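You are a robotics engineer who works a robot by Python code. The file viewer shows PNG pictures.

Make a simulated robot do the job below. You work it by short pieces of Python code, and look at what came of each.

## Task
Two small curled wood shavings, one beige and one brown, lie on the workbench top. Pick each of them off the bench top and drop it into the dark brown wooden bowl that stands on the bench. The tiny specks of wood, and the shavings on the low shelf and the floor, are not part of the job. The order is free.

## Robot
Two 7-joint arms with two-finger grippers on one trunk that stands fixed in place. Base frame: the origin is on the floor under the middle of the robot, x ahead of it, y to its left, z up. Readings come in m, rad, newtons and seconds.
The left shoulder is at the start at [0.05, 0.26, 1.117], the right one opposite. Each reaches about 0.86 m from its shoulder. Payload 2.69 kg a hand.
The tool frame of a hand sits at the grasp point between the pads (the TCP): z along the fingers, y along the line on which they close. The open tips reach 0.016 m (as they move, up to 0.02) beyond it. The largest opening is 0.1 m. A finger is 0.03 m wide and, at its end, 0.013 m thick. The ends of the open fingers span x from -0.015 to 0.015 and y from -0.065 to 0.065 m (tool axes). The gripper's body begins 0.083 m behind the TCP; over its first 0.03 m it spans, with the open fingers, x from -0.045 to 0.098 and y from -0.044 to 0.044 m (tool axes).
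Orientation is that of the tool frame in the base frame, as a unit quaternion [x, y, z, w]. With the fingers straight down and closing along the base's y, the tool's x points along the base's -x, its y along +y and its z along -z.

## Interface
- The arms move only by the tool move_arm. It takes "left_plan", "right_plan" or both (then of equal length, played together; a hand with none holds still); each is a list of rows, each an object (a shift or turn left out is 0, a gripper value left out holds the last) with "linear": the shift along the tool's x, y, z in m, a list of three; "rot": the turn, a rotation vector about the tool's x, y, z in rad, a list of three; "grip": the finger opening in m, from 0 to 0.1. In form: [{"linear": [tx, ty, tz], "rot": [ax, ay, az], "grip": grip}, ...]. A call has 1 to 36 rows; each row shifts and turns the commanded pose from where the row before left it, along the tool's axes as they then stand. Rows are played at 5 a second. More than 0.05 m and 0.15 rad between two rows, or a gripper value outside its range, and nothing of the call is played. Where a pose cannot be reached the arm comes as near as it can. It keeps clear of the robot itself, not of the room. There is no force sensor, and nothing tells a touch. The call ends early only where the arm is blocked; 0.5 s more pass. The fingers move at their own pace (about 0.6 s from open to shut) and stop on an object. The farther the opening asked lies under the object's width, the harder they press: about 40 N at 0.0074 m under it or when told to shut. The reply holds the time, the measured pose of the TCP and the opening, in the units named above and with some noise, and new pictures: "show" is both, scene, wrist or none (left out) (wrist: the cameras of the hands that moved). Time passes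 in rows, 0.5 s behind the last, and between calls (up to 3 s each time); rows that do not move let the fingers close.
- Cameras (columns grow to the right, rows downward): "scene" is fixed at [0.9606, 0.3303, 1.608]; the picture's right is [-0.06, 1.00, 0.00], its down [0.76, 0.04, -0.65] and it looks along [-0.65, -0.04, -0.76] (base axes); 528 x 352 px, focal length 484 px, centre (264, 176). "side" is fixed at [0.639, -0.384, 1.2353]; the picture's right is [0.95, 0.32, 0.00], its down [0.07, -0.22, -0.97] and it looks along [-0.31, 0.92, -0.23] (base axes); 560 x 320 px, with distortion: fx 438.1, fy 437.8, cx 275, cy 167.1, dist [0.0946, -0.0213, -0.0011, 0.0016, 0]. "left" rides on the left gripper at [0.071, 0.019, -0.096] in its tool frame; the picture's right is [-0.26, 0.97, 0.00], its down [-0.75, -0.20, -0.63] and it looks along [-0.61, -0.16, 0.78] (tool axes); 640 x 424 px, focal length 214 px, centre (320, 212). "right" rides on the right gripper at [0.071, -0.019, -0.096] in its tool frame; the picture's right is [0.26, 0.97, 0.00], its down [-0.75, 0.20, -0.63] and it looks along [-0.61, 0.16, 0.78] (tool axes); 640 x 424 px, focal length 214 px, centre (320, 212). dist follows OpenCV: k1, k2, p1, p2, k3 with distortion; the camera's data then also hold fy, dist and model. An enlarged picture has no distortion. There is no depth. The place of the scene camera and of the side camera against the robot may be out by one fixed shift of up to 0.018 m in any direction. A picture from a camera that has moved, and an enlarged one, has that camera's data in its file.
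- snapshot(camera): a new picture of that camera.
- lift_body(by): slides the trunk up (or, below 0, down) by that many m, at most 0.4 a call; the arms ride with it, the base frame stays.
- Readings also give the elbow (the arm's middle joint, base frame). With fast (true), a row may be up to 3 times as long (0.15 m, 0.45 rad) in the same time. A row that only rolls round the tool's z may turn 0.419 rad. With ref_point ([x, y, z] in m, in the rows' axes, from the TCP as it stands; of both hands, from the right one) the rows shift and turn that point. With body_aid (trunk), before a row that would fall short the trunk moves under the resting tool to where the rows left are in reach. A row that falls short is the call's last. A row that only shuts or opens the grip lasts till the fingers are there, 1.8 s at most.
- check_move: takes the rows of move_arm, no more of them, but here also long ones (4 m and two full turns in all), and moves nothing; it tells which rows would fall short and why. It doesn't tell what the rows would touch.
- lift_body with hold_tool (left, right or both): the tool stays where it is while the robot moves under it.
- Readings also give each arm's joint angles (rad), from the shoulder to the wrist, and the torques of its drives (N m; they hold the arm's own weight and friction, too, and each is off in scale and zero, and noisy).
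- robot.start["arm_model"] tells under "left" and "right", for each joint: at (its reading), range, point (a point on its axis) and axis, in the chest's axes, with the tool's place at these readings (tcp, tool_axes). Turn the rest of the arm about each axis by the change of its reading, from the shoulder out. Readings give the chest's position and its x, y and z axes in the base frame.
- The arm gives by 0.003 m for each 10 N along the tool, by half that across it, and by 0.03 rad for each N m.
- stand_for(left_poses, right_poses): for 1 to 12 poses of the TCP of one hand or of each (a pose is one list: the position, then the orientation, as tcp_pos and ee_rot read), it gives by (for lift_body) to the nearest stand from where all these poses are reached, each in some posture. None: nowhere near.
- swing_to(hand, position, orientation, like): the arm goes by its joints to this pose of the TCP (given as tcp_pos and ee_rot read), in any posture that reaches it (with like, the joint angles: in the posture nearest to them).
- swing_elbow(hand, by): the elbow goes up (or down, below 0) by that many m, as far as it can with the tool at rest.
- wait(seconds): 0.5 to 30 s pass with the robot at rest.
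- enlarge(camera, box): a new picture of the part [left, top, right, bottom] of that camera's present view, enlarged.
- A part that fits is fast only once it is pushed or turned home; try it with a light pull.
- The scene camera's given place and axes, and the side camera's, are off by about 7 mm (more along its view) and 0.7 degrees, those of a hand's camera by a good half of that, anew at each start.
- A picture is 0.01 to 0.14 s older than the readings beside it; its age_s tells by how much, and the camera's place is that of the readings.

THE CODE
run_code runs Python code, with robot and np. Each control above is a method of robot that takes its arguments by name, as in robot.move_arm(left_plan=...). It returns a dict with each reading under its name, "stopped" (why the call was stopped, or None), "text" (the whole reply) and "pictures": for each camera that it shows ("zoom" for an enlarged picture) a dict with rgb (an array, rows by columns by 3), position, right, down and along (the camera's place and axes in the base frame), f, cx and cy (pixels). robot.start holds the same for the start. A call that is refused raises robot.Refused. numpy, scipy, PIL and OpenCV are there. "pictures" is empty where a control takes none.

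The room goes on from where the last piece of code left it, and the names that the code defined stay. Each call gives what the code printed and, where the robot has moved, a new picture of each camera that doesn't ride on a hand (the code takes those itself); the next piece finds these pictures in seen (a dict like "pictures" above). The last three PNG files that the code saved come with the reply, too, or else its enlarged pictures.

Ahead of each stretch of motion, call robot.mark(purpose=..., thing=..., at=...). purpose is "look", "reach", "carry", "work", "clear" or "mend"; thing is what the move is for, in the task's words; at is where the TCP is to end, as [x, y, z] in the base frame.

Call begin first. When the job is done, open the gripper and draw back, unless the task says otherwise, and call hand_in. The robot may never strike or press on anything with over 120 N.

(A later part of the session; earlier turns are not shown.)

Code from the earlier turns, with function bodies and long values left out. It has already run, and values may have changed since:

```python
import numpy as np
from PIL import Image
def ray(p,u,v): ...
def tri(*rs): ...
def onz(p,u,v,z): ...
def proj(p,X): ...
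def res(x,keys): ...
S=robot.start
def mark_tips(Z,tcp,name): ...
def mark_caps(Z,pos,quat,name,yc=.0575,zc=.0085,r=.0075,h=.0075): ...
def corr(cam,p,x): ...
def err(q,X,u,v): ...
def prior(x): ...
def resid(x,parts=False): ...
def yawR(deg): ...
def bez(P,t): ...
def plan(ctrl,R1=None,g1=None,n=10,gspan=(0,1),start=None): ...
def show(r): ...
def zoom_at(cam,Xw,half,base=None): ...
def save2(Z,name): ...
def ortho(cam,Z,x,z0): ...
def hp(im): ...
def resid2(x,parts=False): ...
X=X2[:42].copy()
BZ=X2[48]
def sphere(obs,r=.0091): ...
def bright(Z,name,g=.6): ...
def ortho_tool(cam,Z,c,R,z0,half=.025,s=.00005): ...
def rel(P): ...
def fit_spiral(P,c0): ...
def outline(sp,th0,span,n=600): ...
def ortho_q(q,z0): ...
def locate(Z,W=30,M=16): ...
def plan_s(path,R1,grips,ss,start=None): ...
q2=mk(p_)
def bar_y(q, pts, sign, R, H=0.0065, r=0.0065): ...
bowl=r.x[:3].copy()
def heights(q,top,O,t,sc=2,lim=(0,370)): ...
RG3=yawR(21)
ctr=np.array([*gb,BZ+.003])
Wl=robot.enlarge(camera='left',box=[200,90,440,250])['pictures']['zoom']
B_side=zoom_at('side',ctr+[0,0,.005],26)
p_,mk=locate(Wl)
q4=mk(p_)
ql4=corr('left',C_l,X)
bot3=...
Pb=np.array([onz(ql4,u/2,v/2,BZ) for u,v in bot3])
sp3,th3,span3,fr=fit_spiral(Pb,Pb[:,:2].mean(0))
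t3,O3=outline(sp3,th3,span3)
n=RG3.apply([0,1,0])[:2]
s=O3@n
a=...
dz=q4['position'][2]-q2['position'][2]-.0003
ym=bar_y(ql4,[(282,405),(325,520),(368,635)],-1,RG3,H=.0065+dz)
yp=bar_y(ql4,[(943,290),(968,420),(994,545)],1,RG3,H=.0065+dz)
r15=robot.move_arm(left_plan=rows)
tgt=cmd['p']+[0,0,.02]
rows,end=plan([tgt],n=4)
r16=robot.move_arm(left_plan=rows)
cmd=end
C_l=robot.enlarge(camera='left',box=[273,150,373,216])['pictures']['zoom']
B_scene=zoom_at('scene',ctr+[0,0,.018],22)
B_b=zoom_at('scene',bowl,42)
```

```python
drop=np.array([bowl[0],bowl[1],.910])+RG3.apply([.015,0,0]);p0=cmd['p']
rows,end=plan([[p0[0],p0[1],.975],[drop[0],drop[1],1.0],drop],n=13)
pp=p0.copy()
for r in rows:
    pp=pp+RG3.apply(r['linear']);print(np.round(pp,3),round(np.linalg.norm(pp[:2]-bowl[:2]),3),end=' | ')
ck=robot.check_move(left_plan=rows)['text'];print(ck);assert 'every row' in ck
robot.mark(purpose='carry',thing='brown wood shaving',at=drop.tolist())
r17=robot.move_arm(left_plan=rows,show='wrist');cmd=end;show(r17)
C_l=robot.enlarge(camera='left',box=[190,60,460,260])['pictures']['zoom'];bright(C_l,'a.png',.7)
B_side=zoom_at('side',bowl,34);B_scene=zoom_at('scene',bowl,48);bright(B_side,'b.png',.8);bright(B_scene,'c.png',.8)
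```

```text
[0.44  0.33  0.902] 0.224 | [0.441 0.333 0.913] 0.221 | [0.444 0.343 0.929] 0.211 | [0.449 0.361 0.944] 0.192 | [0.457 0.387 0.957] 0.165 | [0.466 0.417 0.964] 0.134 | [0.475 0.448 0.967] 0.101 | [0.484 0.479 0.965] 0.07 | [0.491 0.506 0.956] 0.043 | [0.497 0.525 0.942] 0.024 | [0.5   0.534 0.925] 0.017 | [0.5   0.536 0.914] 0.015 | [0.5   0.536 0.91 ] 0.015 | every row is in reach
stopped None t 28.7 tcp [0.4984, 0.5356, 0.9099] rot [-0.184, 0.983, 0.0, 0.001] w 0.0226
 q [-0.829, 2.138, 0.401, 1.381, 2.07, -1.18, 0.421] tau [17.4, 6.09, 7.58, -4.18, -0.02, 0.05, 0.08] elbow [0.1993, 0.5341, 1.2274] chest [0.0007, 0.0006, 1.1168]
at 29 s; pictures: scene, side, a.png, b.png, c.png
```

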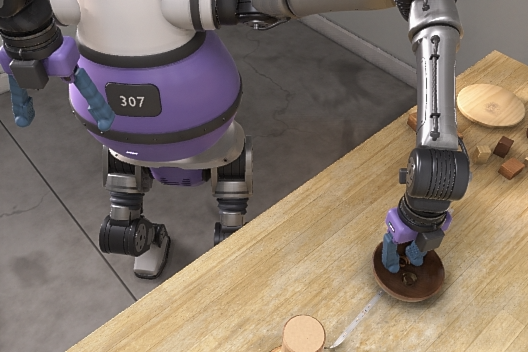

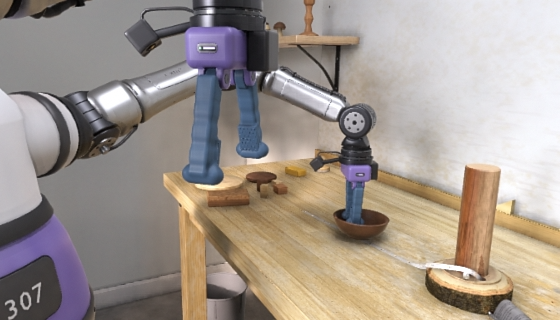

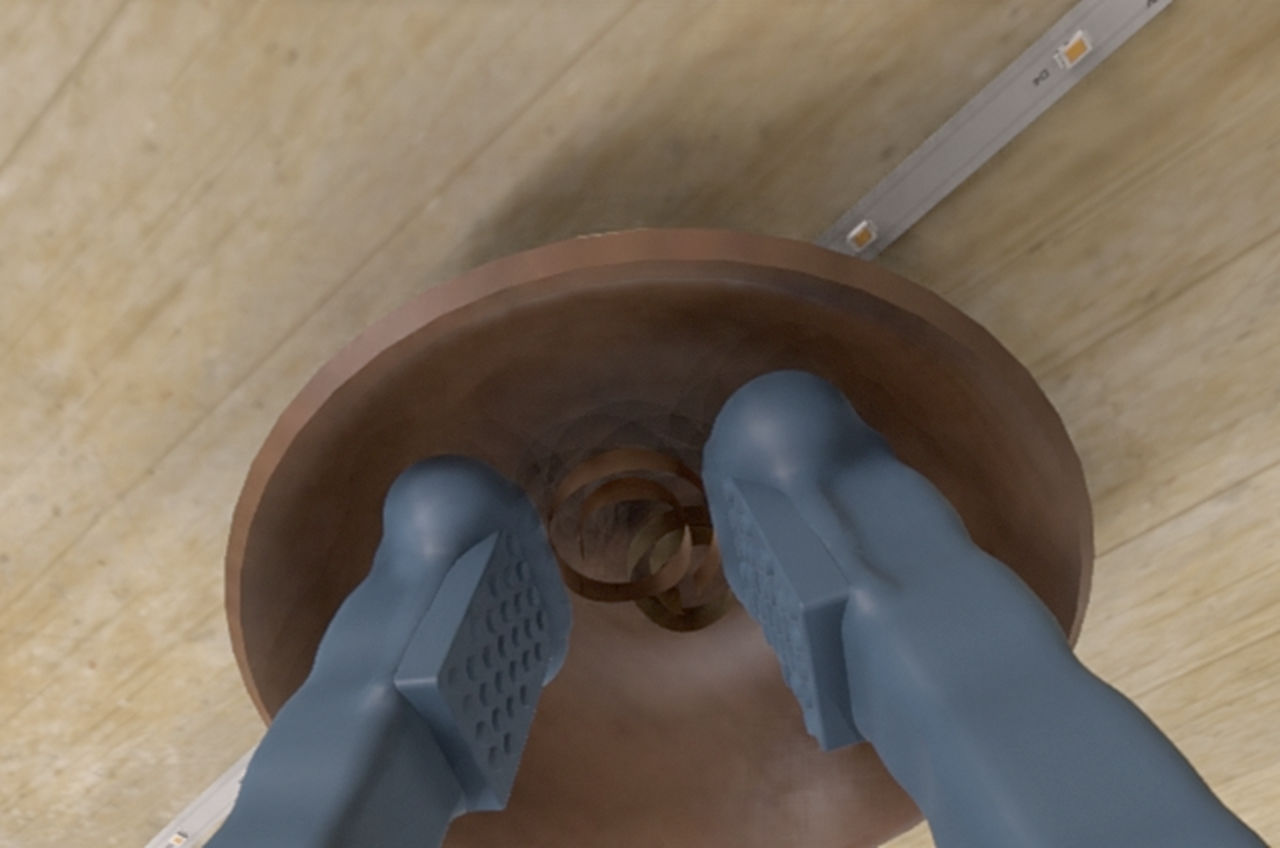

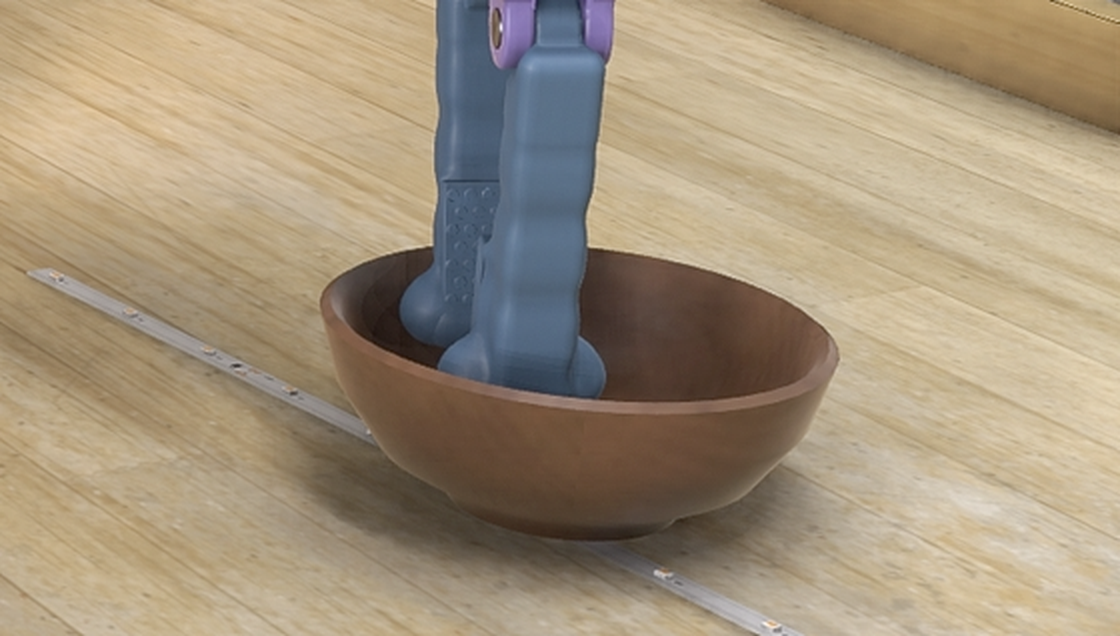

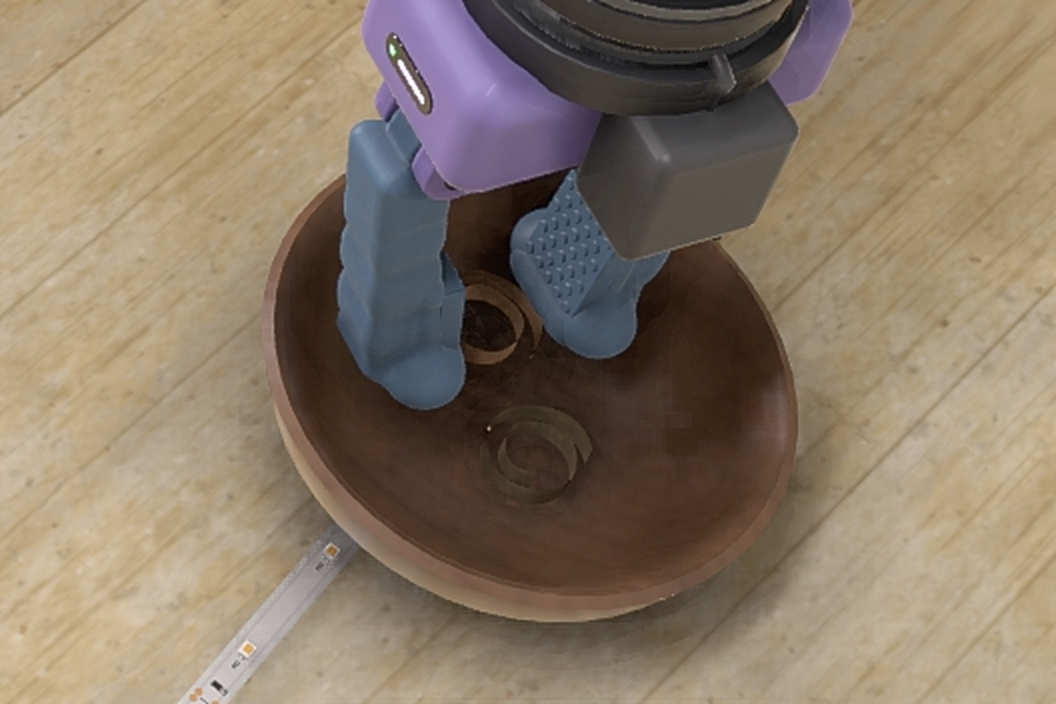

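```python
p0=cmd['p'];home=np.array([.41,.49,1.09])
rows,end=plan([[p0[0],p0[1],1.03],home],None,.1,n=9,gspan=(.45,.9),start={'p':p0,'R':RG3,'g':.032})
rows=[{'grip':.032},{'grip':.032}]+rows
ck=robot.check_move(left_plan=rows)['text'];print(ck);assert 'every row' in ck
robot.mark(purpose='clear',thing='brown wood shaving',at=home.tolist())
r18=robot.move_arm(left_plan=rows,show='wrist');cmd=end;show(r18)
B_b=robot.enlarge(camera='scene',box=[350,200,470,320])['pictures']['zoom'];bright(B_b,'a.png',.7)
C_l=zoom_at('left',bowl-[0,0,.02],60);bright(C_l,'b.png',.7)
sc=robot.snapshot(camera='scene')['pictures']['scene']['rgb']
Image.fromarray(np.hstack([S['pictures']['scene']['rgb'],sc])).save('c.png')
```

```text
every row is in reach
stopped None t 31.6 tcp [0.408, 0.4929, 1.0893] rot [-0.184, 0.983, 0.002, -0.001] w 0.0979
 q [-0.161, 2.059, 0.29, 1.682, 2.059, -1.614, 0.604] tau [10.56, 9.18, 8.83, -4.86, 0.2, -0.06, 0.0] elbow [0.095, 0.5483, 1.2743] chest [0.0007, 0.0006, 1.1164]
at 32 s; pictures: scene, side, a.png, b.png, c.png
```

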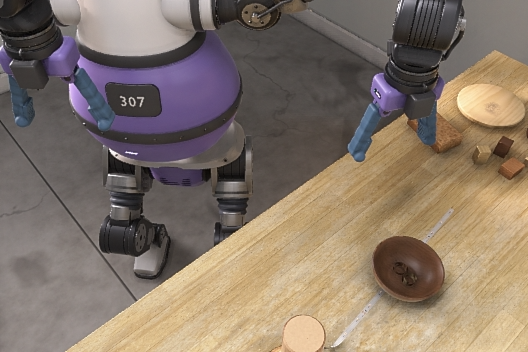

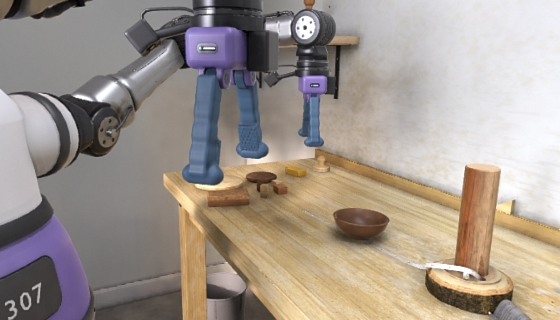

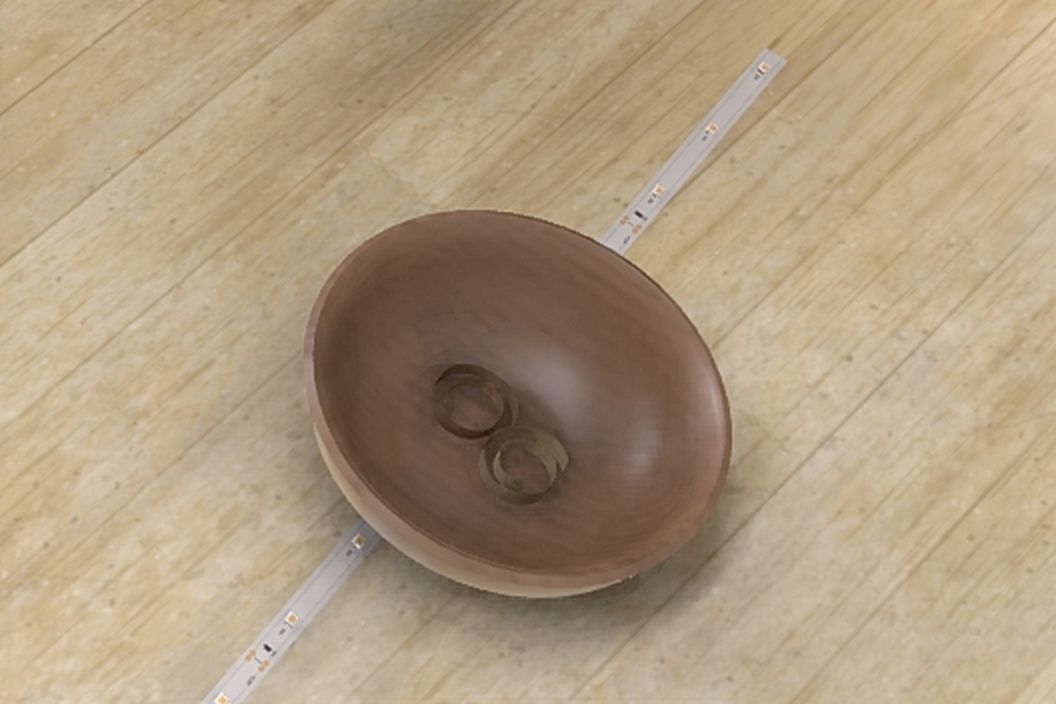

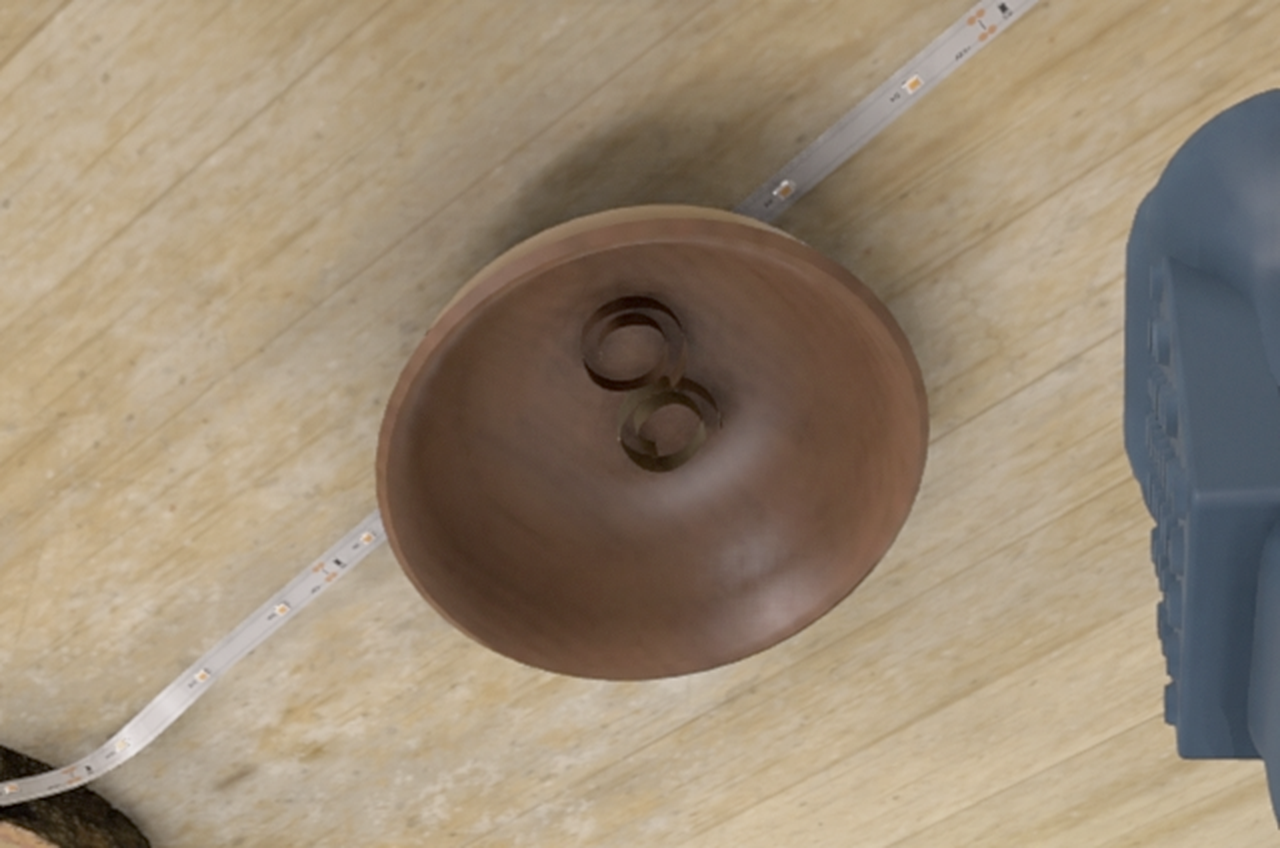

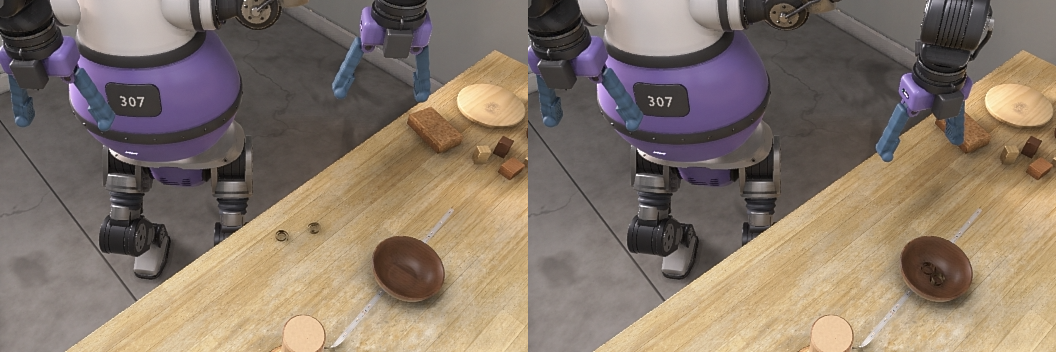

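Request:
hand_in()

```text
Handed in.
```

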